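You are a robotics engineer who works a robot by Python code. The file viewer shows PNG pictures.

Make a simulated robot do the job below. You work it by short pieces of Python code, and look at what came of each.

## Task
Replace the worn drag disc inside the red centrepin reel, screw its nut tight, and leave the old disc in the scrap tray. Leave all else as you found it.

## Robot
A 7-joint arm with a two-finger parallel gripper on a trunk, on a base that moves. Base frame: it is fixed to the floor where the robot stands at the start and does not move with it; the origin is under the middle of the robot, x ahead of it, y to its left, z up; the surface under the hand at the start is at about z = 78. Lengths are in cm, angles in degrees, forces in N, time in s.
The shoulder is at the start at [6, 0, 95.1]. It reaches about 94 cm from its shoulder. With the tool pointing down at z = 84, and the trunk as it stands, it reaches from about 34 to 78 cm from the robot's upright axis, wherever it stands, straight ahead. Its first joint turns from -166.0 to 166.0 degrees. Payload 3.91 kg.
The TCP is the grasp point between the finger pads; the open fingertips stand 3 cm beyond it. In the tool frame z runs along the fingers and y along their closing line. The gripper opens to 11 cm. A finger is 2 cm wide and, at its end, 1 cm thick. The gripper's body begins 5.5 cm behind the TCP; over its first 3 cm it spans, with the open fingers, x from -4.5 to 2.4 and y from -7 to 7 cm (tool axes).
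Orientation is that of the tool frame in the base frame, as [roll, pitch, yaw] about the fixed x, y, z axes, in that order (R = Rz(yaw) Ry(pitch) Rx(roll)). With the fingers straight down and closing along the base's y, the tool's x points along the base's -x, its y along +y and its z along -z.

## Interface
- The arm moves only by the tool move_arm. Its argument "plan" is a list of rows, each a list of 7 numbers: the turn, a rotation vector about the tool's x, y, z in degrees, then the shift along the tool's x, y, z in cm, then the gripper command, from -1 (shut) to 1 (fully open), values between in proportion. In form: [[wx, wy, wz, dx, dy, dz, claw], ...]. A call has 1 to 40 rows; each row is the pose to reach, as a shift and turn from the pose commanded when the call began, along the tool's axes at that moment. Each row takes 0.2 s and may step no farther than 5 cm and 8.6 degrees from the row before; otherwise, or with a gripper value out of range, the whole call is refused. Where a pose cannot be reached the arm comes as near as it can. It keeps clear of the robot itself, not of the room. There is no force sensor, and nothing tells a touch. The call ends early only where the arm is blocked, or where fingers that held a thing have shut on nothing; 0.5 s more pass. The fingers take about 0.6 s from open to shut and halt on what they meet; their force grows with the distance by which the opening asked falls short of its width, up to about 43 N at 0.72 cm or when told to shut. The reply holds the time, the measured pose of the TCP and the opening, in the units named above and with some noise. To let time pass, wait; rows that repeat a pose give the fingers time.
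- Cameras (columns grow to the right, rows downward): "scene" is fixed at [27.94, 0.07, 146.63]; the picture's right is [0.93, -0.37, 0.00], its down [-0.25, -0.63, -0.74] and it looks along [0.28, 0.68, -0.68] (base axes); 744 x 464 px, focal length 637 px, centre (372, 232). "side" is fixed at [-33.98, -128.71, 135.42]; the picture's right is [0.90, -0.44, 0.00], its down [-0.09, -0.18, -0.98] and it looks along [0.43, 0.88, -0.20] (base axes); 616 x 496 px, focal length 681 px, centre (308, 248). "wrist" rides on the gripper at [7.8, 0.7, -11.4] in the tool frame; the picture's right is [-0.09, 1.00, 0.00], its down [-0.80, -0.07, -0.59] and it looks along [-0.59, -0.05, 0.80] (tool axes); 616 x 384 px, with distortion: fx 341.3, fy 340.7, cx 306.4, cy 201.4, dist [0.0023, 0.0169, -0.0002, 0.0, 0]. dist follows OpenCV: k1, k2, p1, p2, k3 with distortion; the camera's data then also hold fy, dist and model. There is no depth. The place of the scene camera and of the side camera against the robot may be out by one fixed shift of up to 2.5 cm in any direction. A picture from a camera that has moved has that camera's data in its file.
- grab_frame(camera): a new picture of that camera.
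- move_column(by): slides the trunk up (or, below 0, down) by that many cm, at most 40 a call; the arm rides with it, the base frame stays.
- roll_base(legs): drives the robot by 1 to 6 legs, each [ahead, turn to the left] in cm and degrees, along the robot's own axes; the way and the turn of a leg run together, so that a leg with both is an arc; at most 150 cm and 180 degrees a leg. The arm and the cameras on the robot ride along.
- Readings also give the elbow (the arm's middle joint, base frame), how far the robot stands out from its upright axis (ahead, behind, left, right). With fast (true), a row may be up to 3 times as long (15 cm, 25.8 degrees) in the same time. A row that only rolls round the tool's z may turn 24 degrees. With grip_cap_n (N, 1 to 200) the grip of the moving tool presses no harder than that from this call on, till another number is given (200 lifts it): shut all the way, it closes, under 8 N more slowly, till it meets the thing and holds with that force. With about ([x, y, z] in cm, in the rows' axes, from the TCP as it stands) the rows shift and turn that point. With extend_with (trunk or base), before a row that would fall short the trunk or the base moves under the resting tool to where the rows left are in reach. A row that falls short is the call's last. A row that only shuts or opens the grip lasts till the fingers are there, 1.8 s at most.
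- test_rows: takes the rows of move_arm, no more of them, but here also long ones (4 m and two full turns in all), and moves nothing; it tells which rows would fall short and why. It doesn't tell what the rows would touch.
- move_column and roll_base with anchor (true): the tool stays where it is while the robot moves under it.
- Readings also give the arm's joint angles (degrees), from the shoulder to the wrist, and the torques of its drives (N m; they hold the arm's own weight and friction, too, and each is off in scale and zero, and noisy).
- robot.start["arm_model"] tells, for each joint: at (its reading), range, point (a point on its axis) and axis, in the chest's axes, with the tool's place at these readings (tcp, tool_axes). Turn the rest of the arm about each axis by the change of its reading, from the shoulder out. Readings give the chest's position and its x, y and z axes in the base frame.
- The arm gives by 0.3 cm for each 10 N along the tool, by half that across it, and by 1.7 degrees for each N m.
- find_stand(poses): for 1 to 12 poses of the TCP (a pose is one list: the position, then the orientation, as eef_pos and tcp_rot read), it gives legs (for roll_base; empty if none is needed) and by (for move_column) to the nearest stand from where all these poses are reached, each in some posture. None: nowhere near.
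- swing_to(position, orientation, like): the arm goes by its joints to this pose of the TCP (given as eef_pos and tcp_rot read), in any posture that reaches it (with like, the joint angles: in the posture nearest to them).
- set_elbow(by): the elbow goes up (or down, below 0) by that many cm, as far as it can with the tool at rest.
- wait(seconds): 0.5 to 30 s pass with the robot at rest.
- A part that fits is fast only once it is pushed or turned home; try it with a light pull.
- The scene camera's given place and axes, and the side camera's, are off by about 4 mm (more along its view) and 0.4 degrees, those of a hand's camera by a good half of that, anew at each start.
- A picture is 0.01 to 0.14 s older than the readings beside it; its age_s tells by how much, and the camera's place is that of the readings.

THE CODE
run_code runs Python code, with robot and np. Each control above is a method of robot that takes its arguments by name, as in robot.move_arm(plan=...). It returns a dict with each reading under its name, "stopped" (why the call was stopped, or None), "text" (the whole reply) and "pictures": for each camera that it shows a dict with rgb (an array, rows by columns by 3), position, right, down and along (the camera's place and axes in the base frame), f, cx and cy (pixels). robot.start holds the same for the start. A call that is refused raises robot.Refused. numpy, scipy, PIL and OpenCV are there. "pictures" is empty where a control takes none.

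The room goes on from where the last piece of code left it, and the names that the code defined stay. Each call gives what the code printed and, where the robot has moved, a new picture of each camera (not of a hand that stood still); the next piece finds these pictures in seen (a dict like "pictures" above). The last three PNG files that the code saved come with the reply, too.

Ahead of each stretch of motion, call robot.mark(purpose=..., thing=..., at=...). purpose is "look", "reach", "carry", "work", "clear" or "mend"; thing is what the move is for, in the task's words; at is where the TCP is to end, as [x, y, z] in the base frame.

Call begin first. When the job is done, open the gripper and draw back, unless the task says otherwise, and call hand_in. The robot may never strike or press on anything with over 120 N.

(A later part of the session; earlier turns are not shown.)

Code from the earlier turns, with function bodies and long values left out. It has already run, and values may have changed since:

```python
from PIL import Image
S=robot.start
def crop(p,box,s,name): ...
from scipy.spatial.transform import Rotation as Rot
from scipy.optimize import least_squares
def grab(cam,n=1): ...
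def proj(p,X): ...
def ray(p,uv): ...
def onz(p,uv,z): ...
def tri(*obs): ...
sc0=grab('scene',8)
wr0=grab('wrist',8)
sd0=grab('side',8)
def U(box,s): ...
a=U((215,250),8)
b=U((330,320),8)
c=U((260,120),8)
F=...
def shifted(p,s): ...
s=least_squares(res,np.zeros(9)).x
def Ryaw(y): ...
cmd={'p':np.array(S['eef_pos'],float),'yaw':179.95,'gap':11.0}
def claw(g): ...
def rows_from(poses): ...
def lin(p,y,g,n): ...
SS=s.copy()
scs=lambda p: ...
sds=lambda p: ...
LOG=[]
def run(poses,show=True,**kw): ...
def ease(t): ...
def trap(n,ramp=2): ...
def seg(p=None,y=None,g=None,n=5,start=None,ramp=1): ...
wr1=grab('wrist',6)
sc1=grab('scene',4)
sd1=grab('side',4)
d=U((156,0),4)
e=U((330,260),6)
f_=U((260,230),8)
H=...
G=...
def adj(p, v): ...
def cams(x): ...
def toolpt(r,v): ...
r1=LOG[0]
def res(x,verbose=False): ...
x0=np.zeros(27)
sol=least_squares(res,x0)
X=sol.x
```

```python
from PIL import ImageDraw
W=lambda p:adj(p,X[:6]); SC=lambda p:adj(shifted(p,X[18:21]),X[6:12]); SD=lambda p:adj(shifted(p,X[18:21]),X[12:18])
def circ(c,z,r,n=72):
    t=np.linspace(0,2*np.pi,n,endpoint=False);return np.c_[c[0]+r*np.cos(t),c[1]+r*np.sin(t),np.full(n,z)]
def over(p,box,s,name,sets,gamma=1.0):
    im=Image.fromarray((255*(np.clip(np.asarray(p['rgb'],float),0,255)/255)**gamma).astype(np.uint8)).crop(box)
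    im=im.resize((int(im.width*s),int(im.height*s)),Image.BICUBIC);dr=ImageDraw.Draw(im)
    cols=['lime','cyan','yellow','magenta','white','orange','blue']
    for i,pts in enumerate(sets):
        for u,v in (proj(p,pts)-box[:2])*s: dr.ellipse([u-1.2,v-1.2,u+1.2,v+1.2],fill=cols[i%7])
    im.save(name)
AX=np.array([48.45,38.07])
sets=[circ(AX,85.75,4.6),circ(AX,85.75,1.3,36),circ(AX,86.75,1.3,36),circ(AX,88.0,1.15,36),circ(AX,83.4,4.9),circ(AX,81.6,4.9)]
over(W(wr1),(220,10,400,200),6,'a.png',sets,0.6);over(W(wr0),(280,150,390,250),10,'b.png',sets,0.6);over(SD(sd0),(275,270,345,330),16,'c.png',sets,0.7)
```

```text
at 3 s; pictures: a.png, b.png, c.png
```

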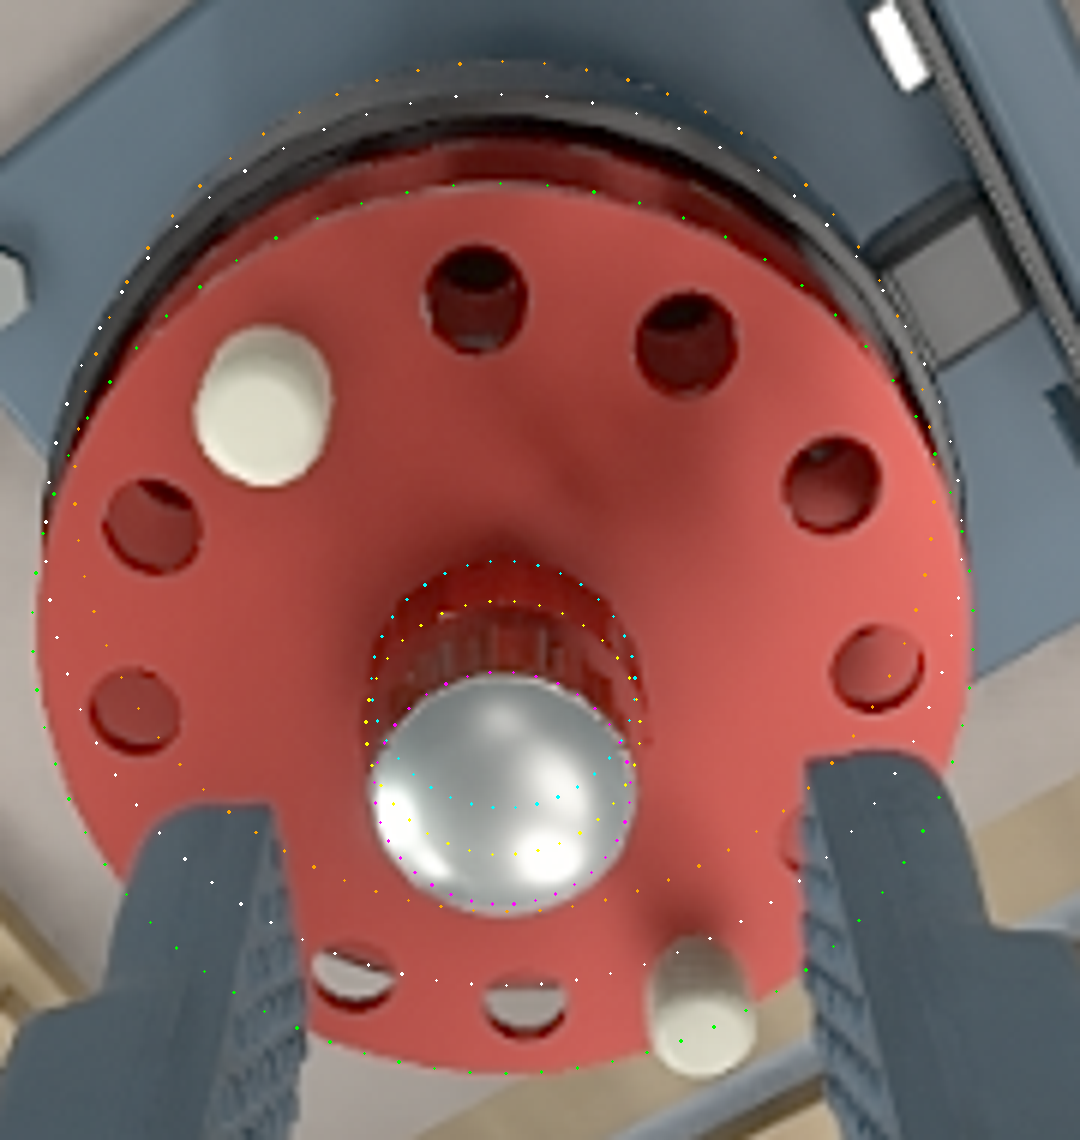

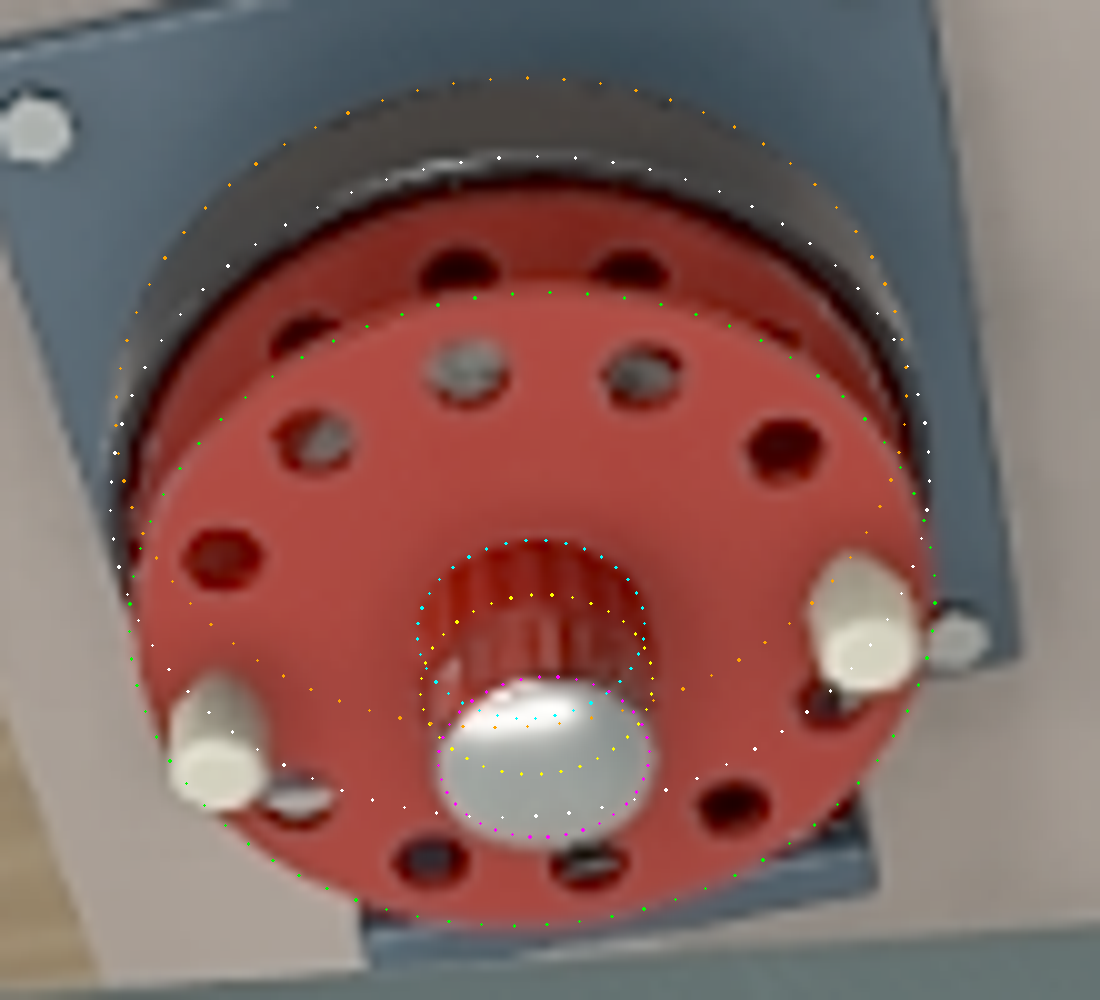

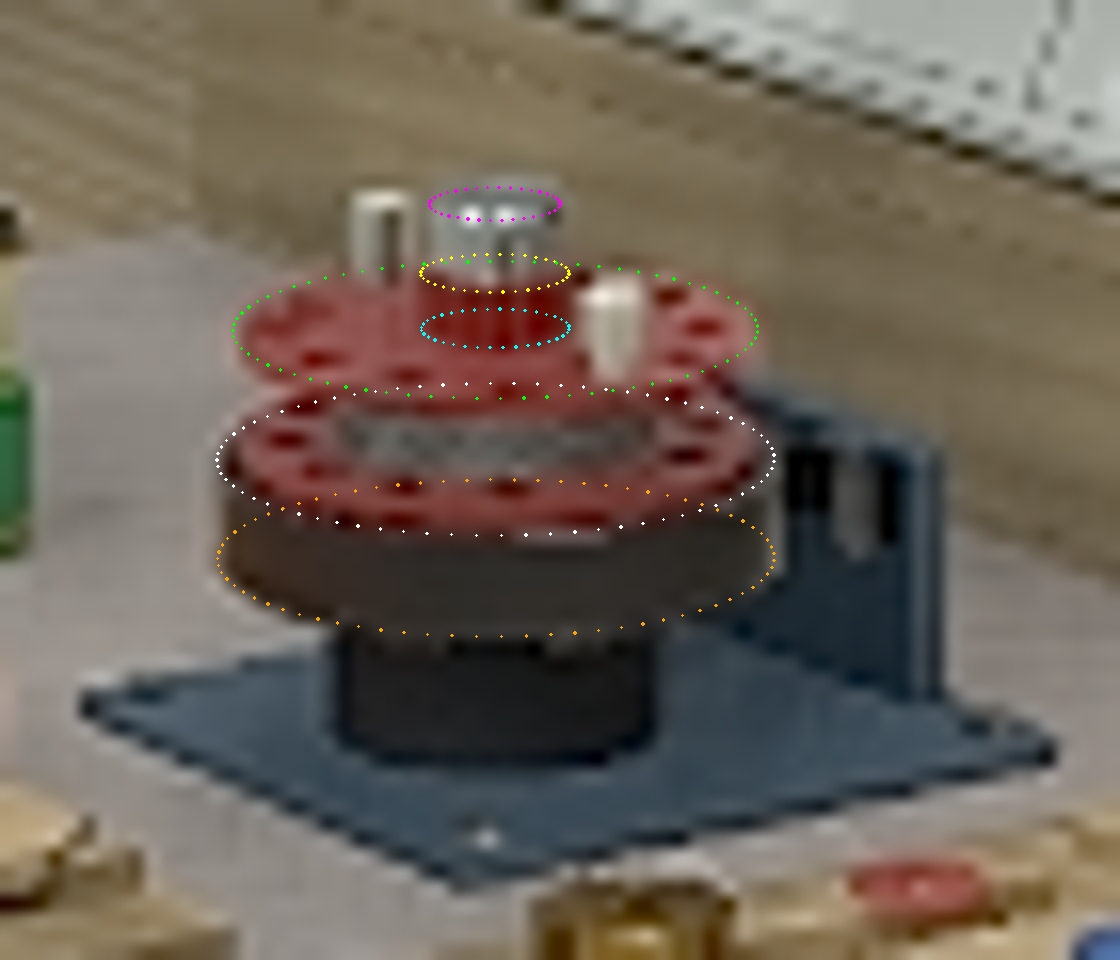

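```python
robot.mark(purpose='reach',thing='nut of the red centrepin reel',at=[48.45,38.07,89.95])
ps=seg([48.52,38.07,91.5],68,3.6,3);ps+=seg([48.52,38.07,90.1],68,3.6,2,start=ps[-1])
r=run(ps);r2=LOG[-1]
wr2=grab('wrist',6);sc2=grab('scene',4);sd2=grab('side',4)
sets=[circ(AX,85.75,4.6),circ(AX,85.75,1.3,36),circ(AX,86.75,1.3,36),circ(AX,88.05,1.17,36),[toolpt(r,[i*0.95,j*r['finger_gap']/2,3]) for i in(-1,1) for j in(-1,1)]]
over(W(wr2),(200,30,420,250),5,'a.png',sets,0.6);over(SC(sc2),(350,310,460,430),8,'b.png',sets,0.6);over(SD(sd2),(275,260,345,320),14,'c.png',sets,0.7)
```

```text
cmd [48.52 38.07 90.1 ] 68.0 3.6 | pos [48.44, 38.16, 90.02] [179.8, 0.2, 68.1] gap 3.67 
  j [-34.0, 34.9, 12.0, 84.8, -8.0, 61.2, 159.6] tq [0.42, -23.98, 1.03, -6.3, 0.0, -0.06, -0.03] chest [0.1, 0.09, 95.17] t 4.8
at 5 s; pictures: scene, wrist, side, a.png, b.png, c.png
```

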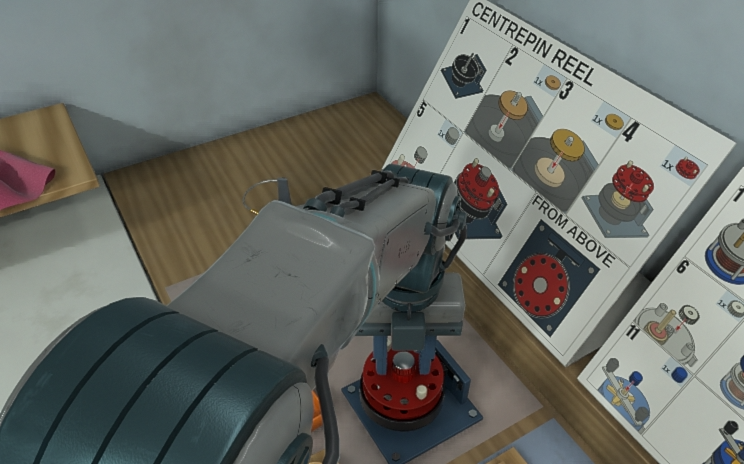

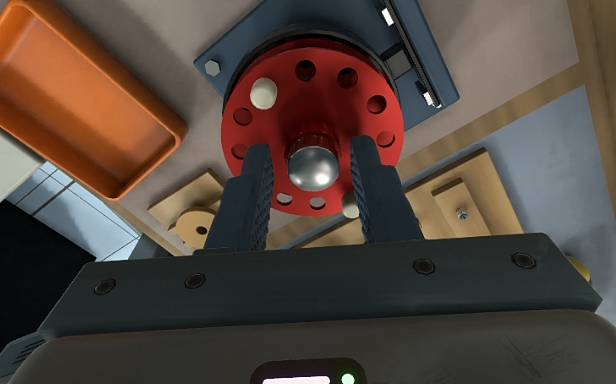

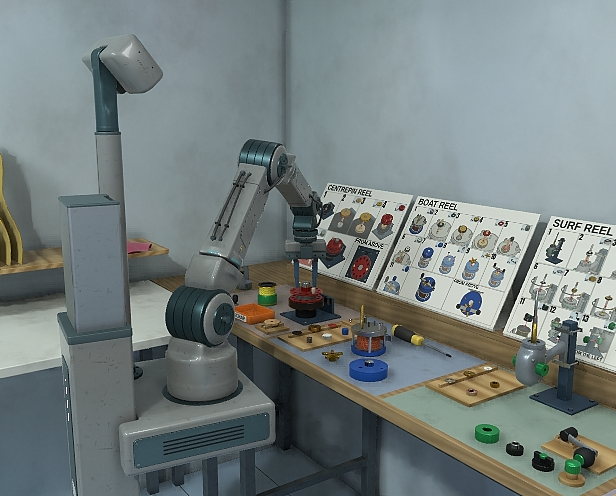

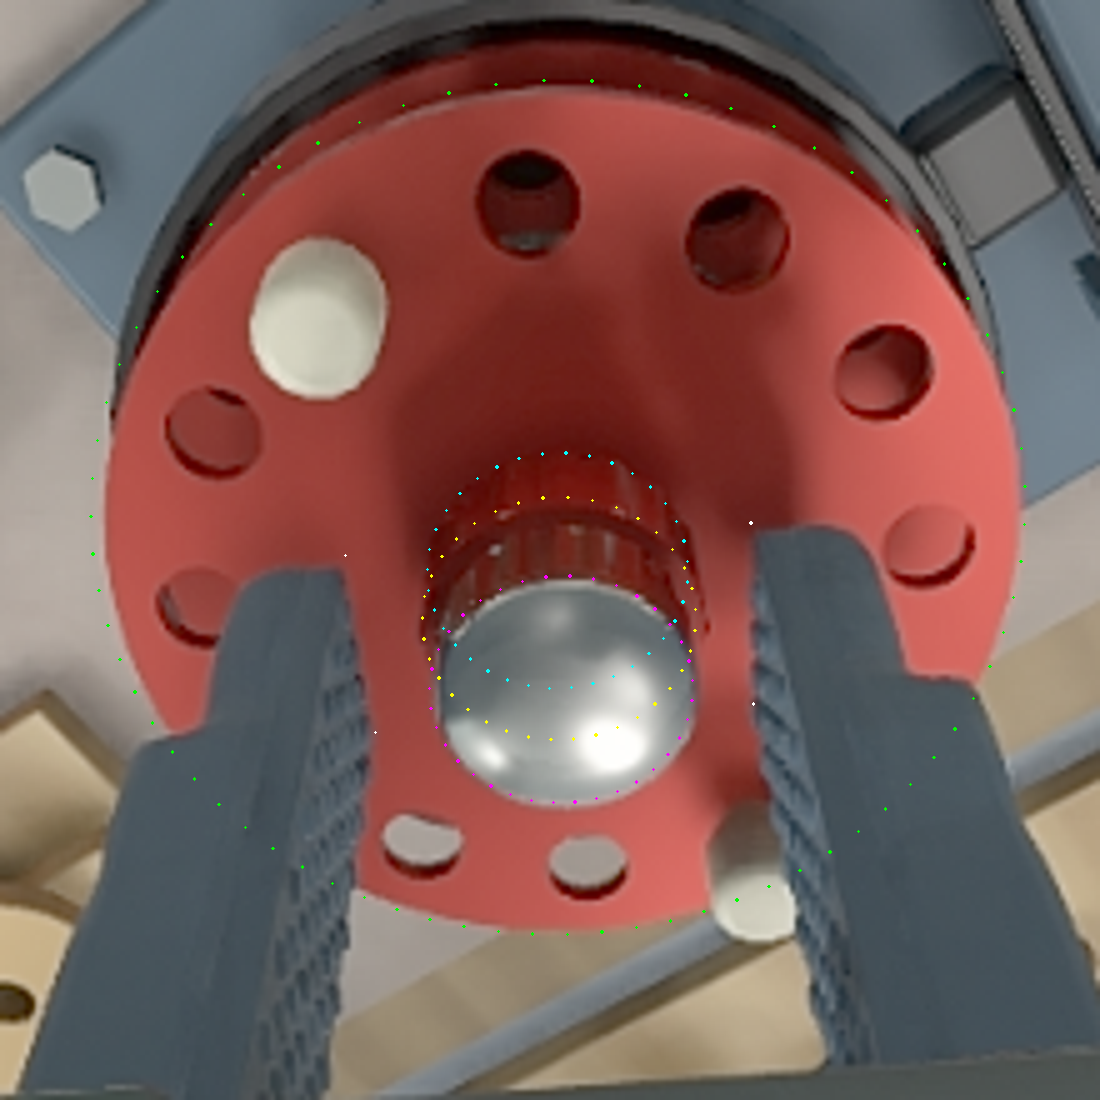

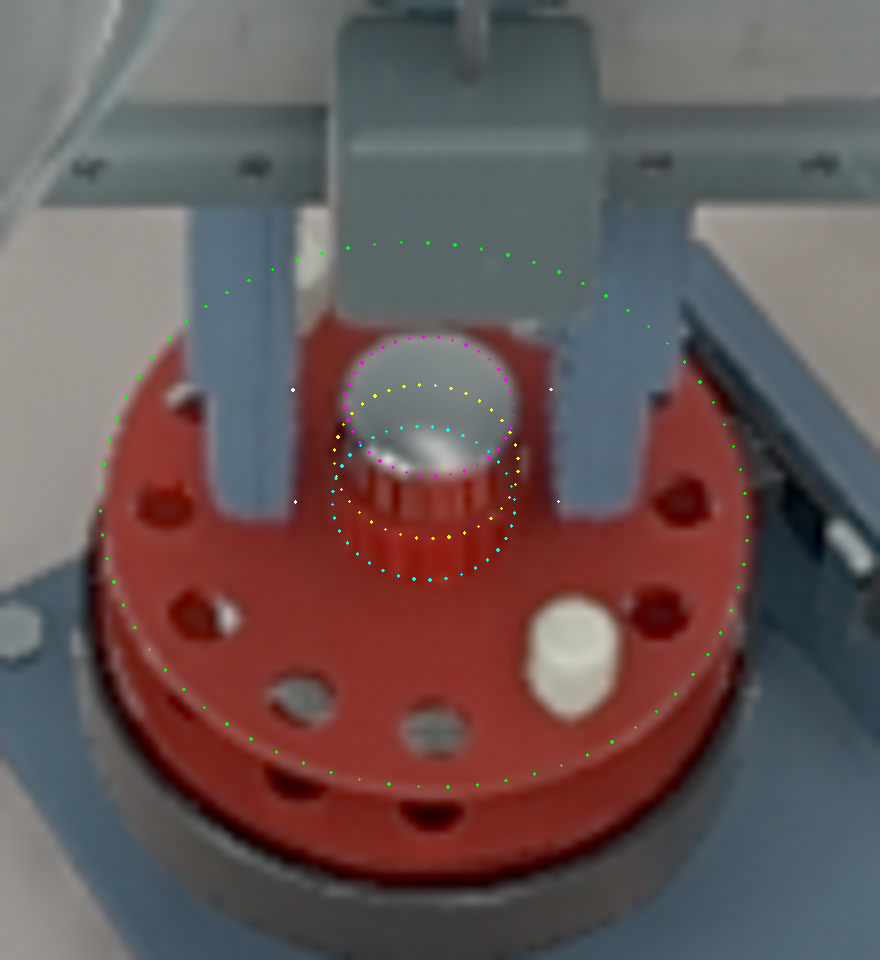

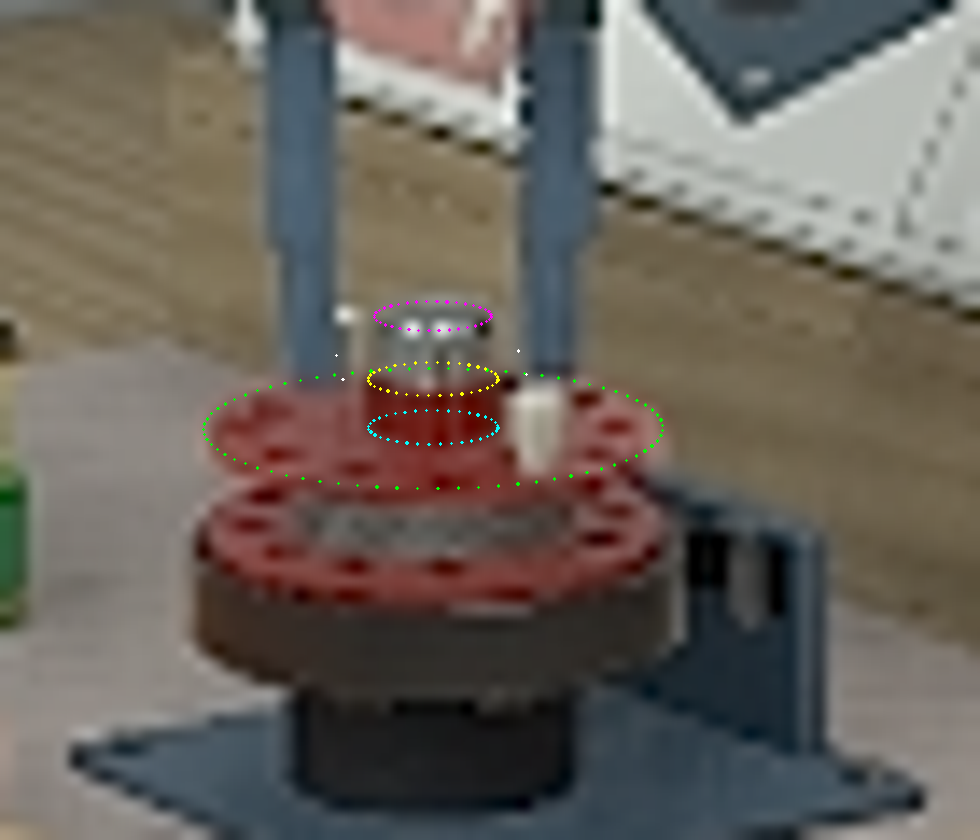

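```python
robot.mark(purpose='reach',thing='nut of the red centrepin reel',at=[48.5,38.07,90.2])
p=np.array([48.57,38.04,90.3])
r=run([(p,68,3.0),(p,68,0)])
wr3=grab('wrist',4)
if r['finger_gap']<2.45:
    robot.mark(purpose='work',thing='nut of the red centrepin reel',at=[48.5,38.07,90.2])
    r=run(seg(None,108,None,5))
wr4=grab('wrist',4)
over(W(wr3),(200,30,420,250),5,'a.png',sets[:4],0.6);over(W(wr4),(200,30,420,250),5,'b.png',sets[:4],0.6)
```

```text
cmd [48.57 38.04 90.3 ] 68.0 0.0 | pos [48.52, 38.07, 90.14] [179.8, 0.2, 68.1] gap 2.25 
  j [-34.0, 34.9, 11.9, 84.6, -8.0, 61.5, 159.5] tq [0.21, -25.33, 0.9, -7.65, -0.05, -0.07, 0.08] chest [0.11, 0.1, 95.16] t 5.5
cmd [48.57 38.04 90.3 ] 108.0 0.0 | pos [48.55, 38.06, 90.15] [179.7, 0.0, 108.4] gap 2.25 
  j [-28.6, 35.6, 19.9, 84.9, -13.2, 61.6, 123.1] tq [2.67, -24.62, 0.89, -7.3, -0.48, 0.28, -0.1] chest [0.1, 0.12, 95.17] t 6.9
at 7 s; pictures: scene, wrist, side, a.png, b.png
```

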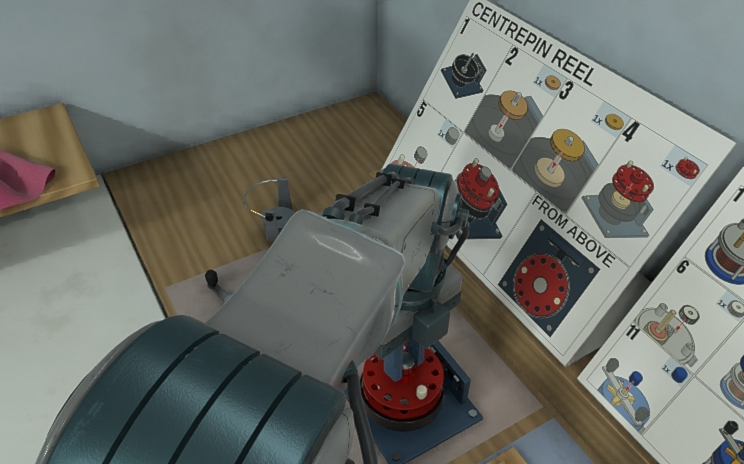

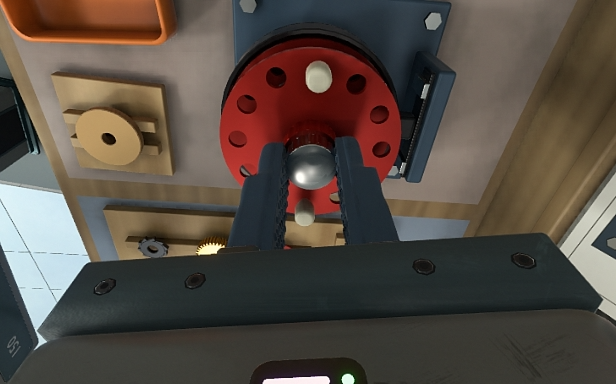

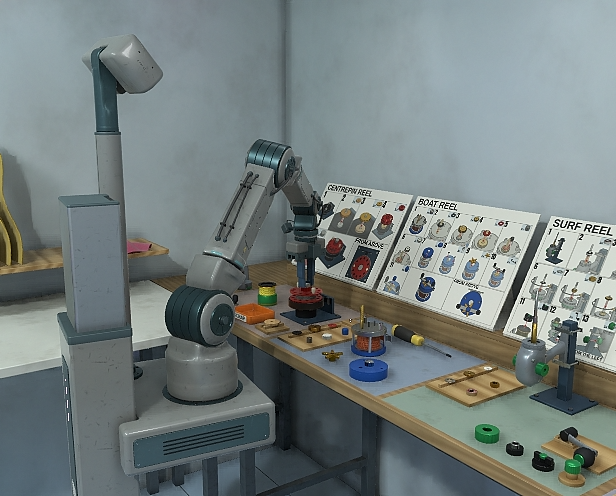

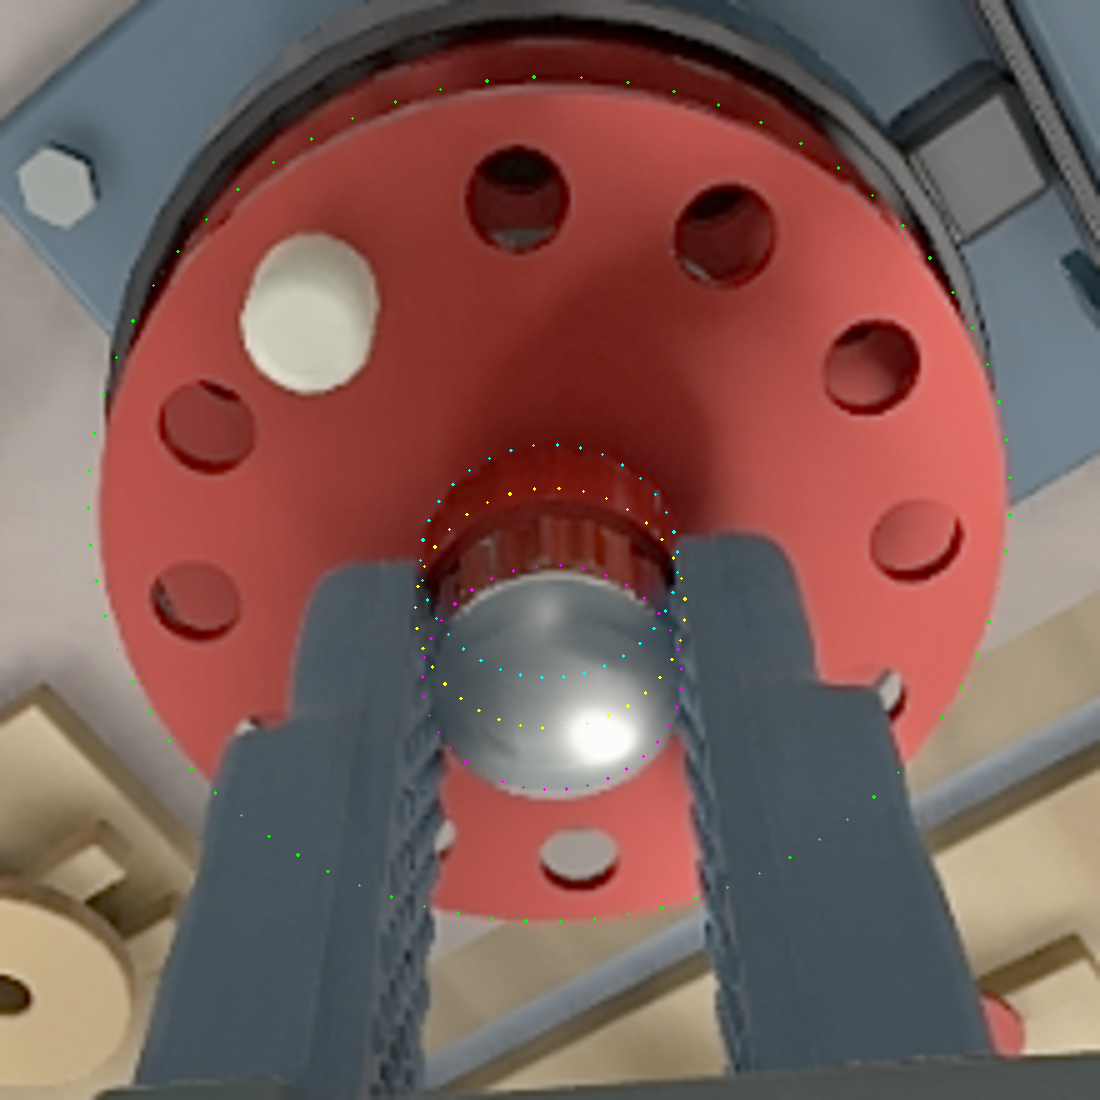

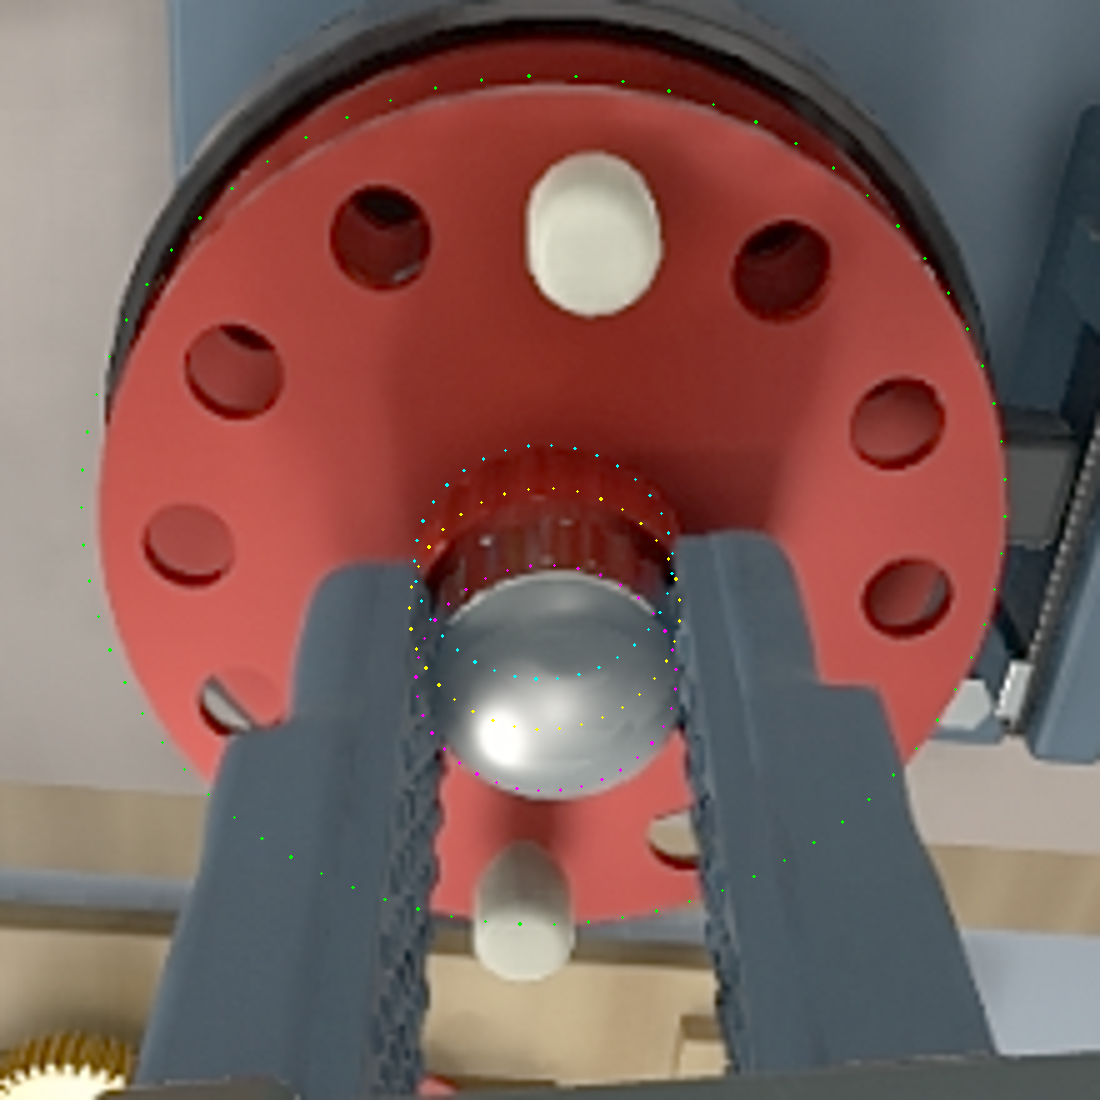

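```python
robot.mark(purpose='work',thing='nut of the red centrepin reel',at=[48.5,38.07,90.4])
p=np.array([48.55,38.04,90.4])
ps=[(p,116,0)];ps+=seg(None,240,None,6,start=ps[-1],ramp=0)
r=run(ps);wr5=grab('wrist',4);sc5=grab('scene',3);sd5=grab('side',3);r5=LOG[-1]
p=np.array([48.55,38.04,90.55])
yend=240+r['joint angles'][6]+158
ps=[(p,248,0)];ps+=seg(None,yend,None,int(np.ceil((yend-248)/22)),start=ps[-1],ramp=0)
print(robot.test_rows(plan=rows_from(ps))['text'])
r=run(ps);wr6=grab('wrist',4);sc6=grab('scene',3);sd6=grab('side',3);r6=LOG[-1]
over(W(wr5),(200,30,420,250),5,'a.png',sets[:4],0.6);over(W(wr6),(200,30,420,250),5,'b.png',sets[:4],0.6);over(SD(sd5),(275,260,345,320),14,'c.png',sets[:4],0.7)
```

```text
cmd [48.55 38.04 90.4 ] 240.0 0.0 | pos [48.44, 38.18, 90.14] [-179.9, 0.4, -119.6] gap 2.25 
  j [-10.5, 43.7, 50.5, 84.9, -35.1, 67.6, 6.0] tq [2.87, -24.88, 3.4, -5.67, -0.32, 0.9, -0.04] chest [0.13, 0.14, 95.17] t 8.7
every row is in reach
cmd [48.55 38.04 90.55] 404.0 0.0 | pos [48.42, 38.04, 90.37] [-179.9, -0.1, 44.3] gap 2.25 
  j [-0.5, 60.6, 79.1, 84.9, -59.5, 82.9, -143.7] tq [1.9, -26.39, 7.24, -5.58, -0.55, 0.52, -0.09] chest [0.14, 0.14, 95.13] t 11.0
at 11 s; pictures: scene, wrist, side, a.png, b.png, c.png
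```

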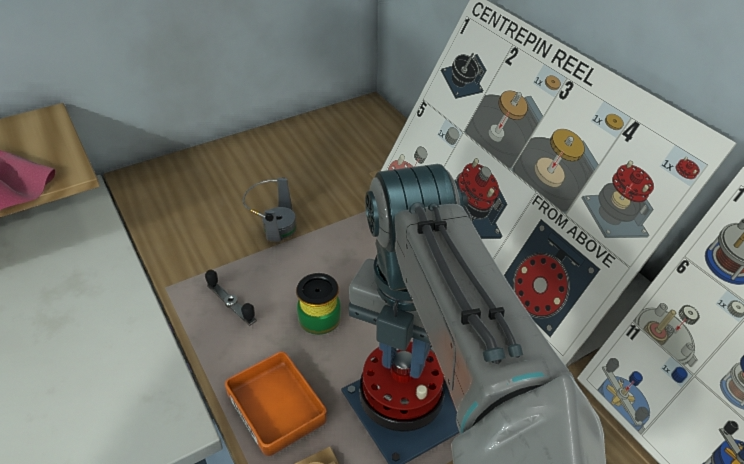

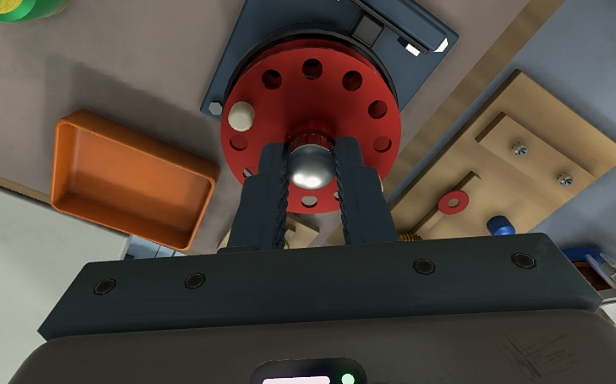

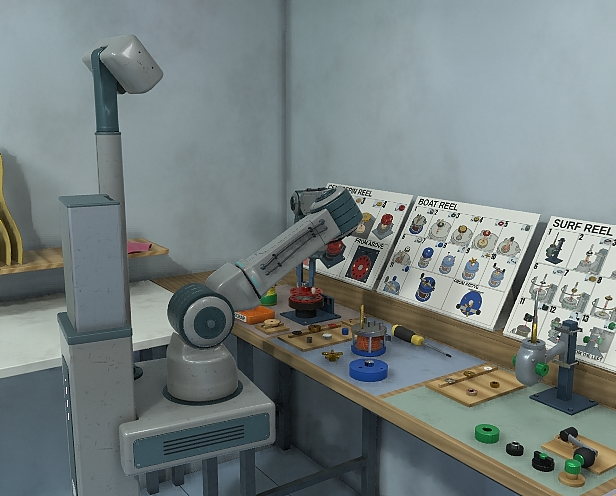

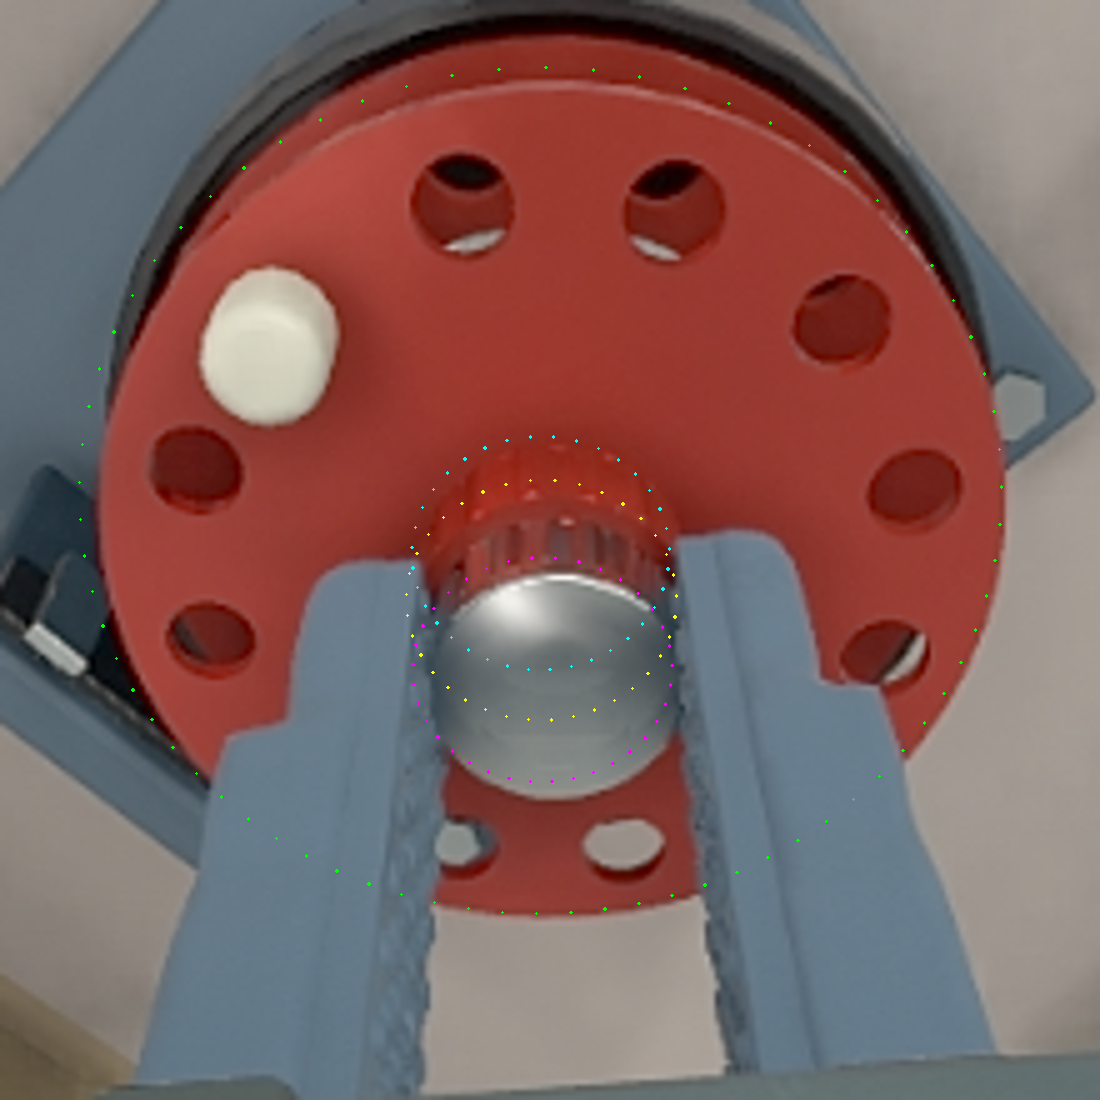

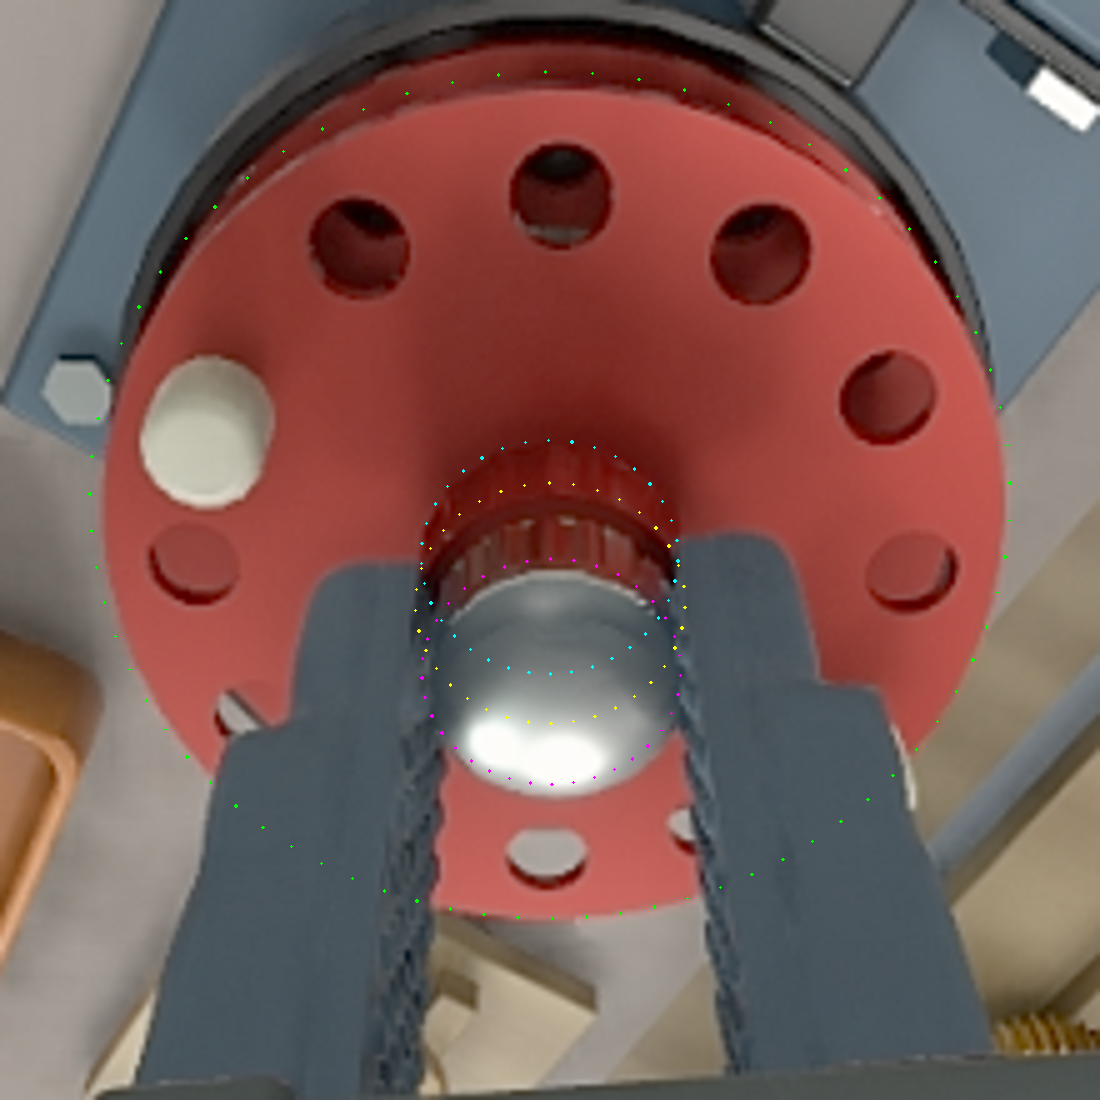

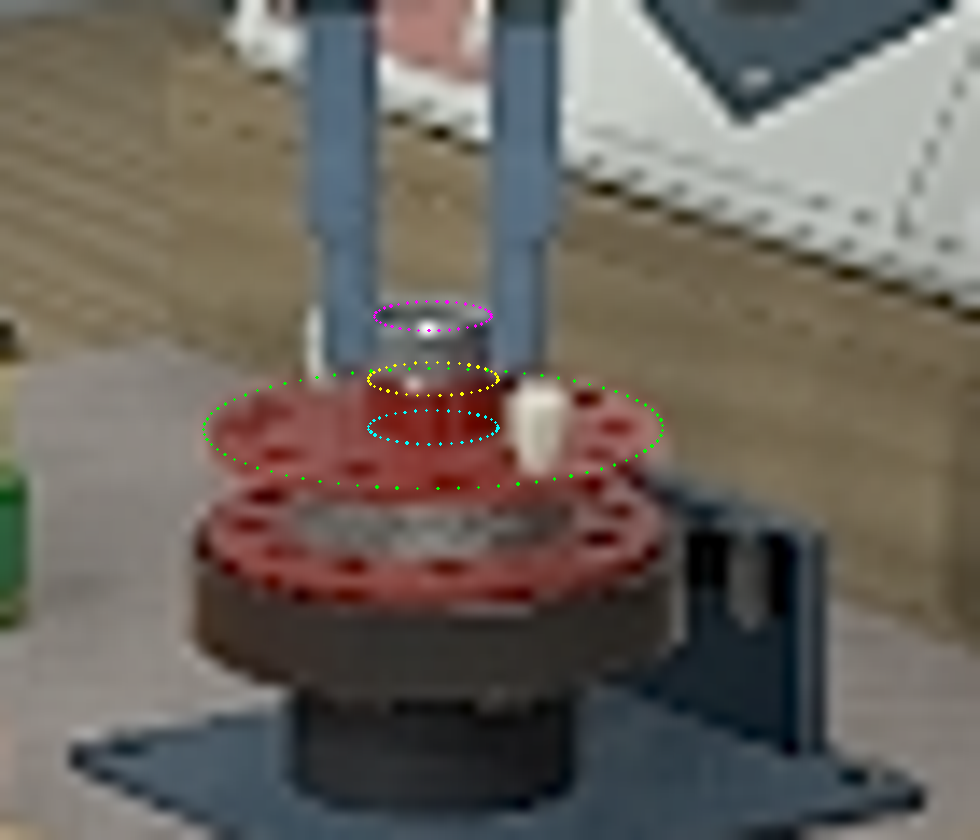

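```python
print(r['elbow'])
robot.mark(purpose='work',thing='nut of the red centrepin reel',at=[48.5,38.07,90.8])
r=run([(np.array([48.55,38.04,90.95]),410,0)]);wr7=grab('wrist',4);sd7=grab('side',4);r7=LOG[-1]
over(W(wr7),(200,30,420,250),5,'b.png',sets[:4],0.6);over(SD(sd7),(275,260,345,320),14,'c.png',sets[:4],0.7)
```

```text
[39.38, 3.84, 113.19]
cmd [48.55 38.04 90.95] 410.0 0.0 | pos [48.43, 38.03, 90.38] [-179.8, -0.1, 50.0] gap 2.25 
  j [-0.2, 61.8, 80.6, 84.9, -60.8, 84.0, -148.9] tq [2.44, -30.37, 9.22, -6.76, -0.69, 0.63, -0.02] chest [-0.03, 0.14, 95.19] t 11.6
at 12 s; pictures: scene, wrist, side, b.png, c.png
```

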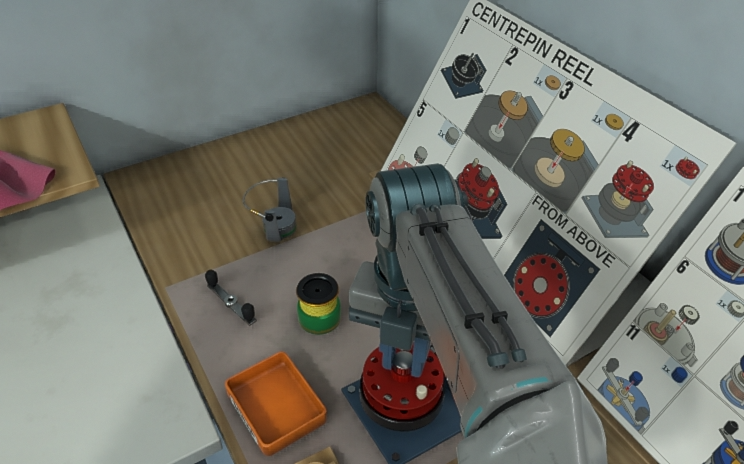

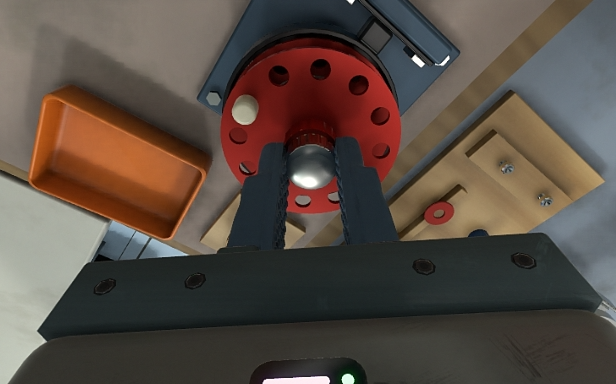

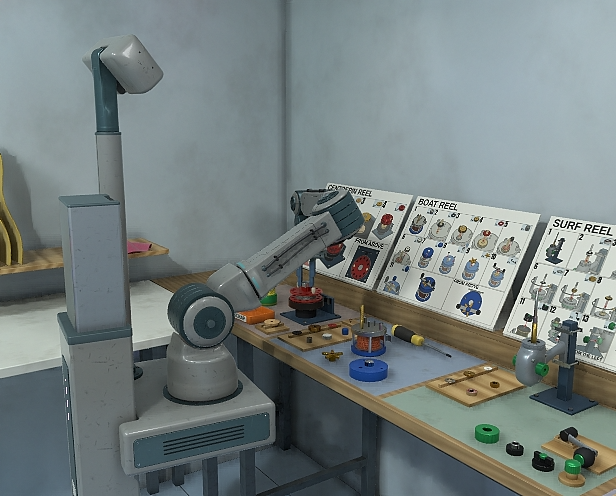

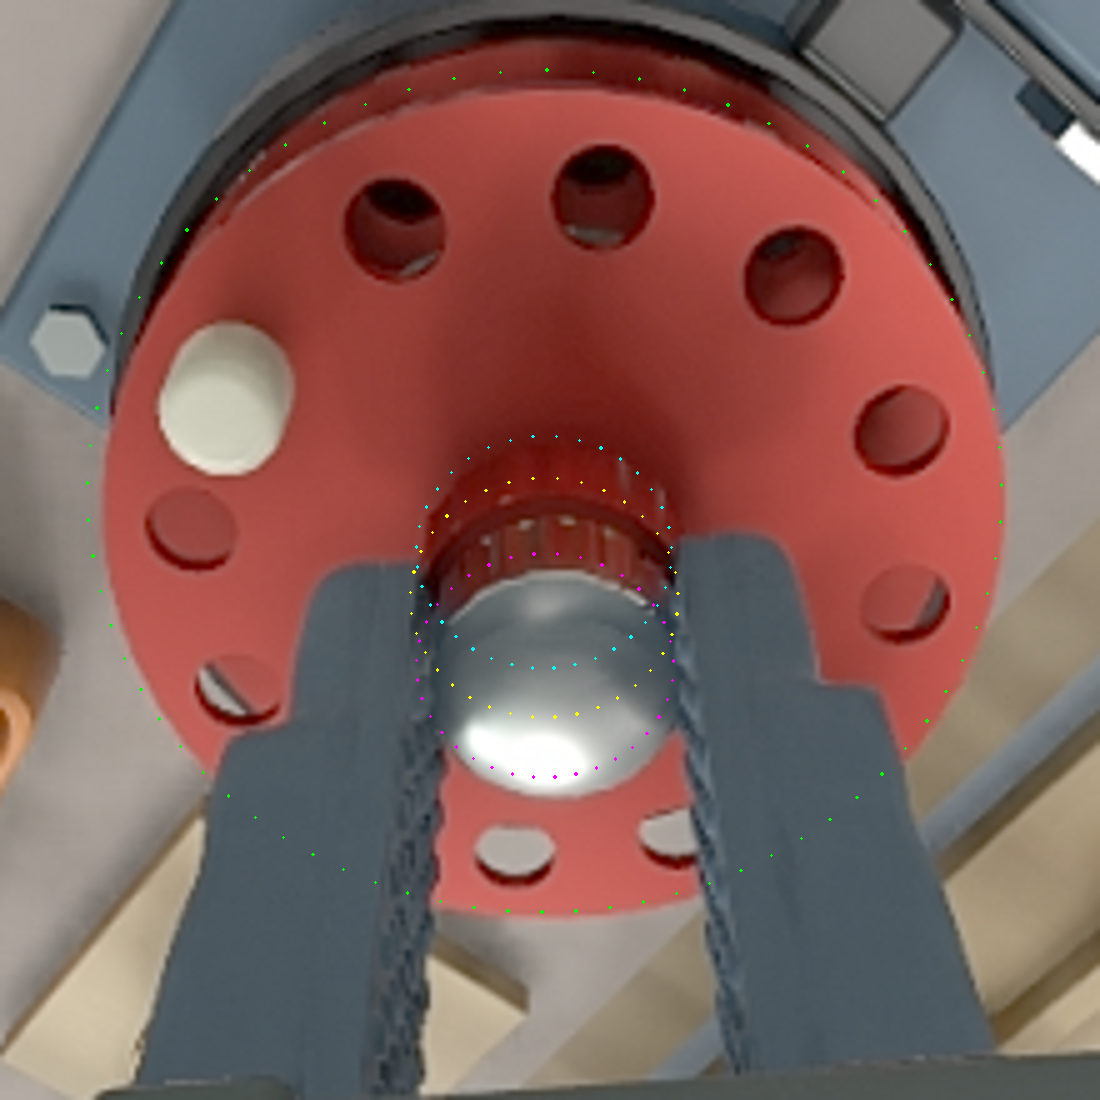

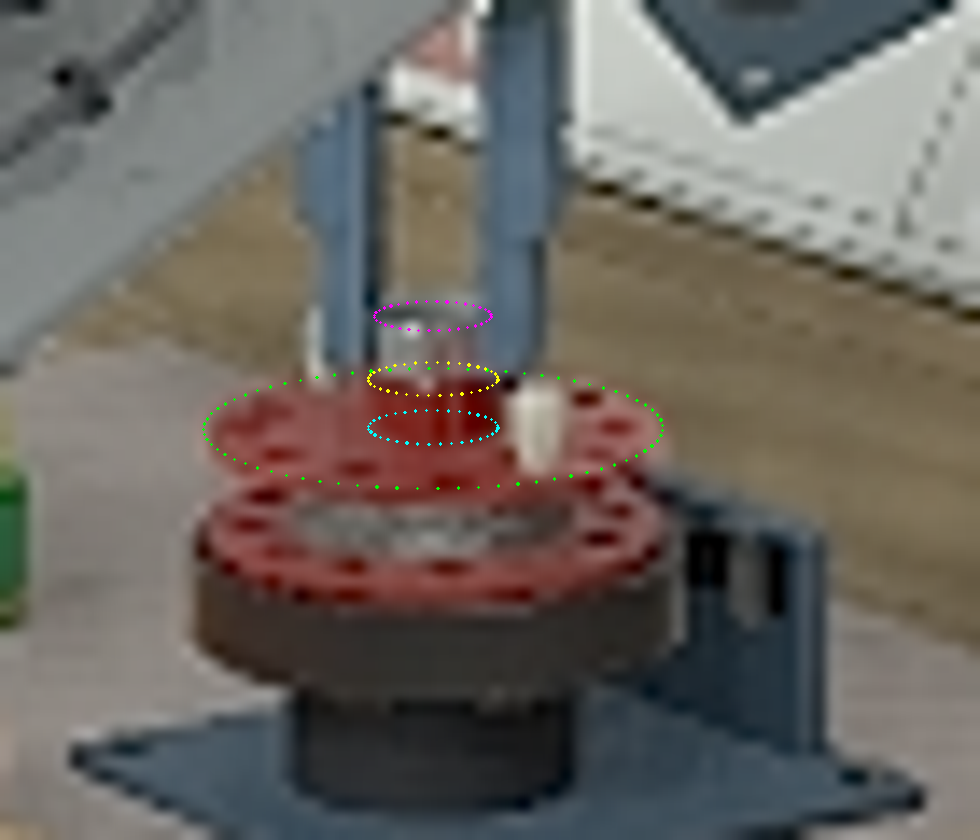

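```python
robot.mark(purpose='work',thing='nut of the red centrepin reel',at=[48.5,38.07,90.3])
p=np.array([48.55,38.04,90.45])
ps=[(p,410,0),(p,410,3.3)];ps+=seg(None,72,None,16,start=ps[-1],ramp=1)
print(robot.test_rows(plan=rows_from(ps))['text'])
r=run(ps);wr8=grab('wrist',4);r8=LOG[-1]
over(W(wr8),(200,30,420,250),5,'b.png',sets[:4],0.6)
```

```text
every row is in reach
cmd [48.55 38.04 90.45] 72.0 3.3 | pos [48.45, 38.08, 90.4] [180.0, 0.2, 71.9] gap 3.34 
  j [-32.9, 34.8, 13.4, 84.6, -8.7, 61.8, 156.3] tq [-0.34, -23.4, 0.89, -6.86, -0.03, 0.1, -0.03] chest [-0.1, 0.08, 95.11] t 15.8
at 16 s; pictures: scene, wrist, side, b.png
```

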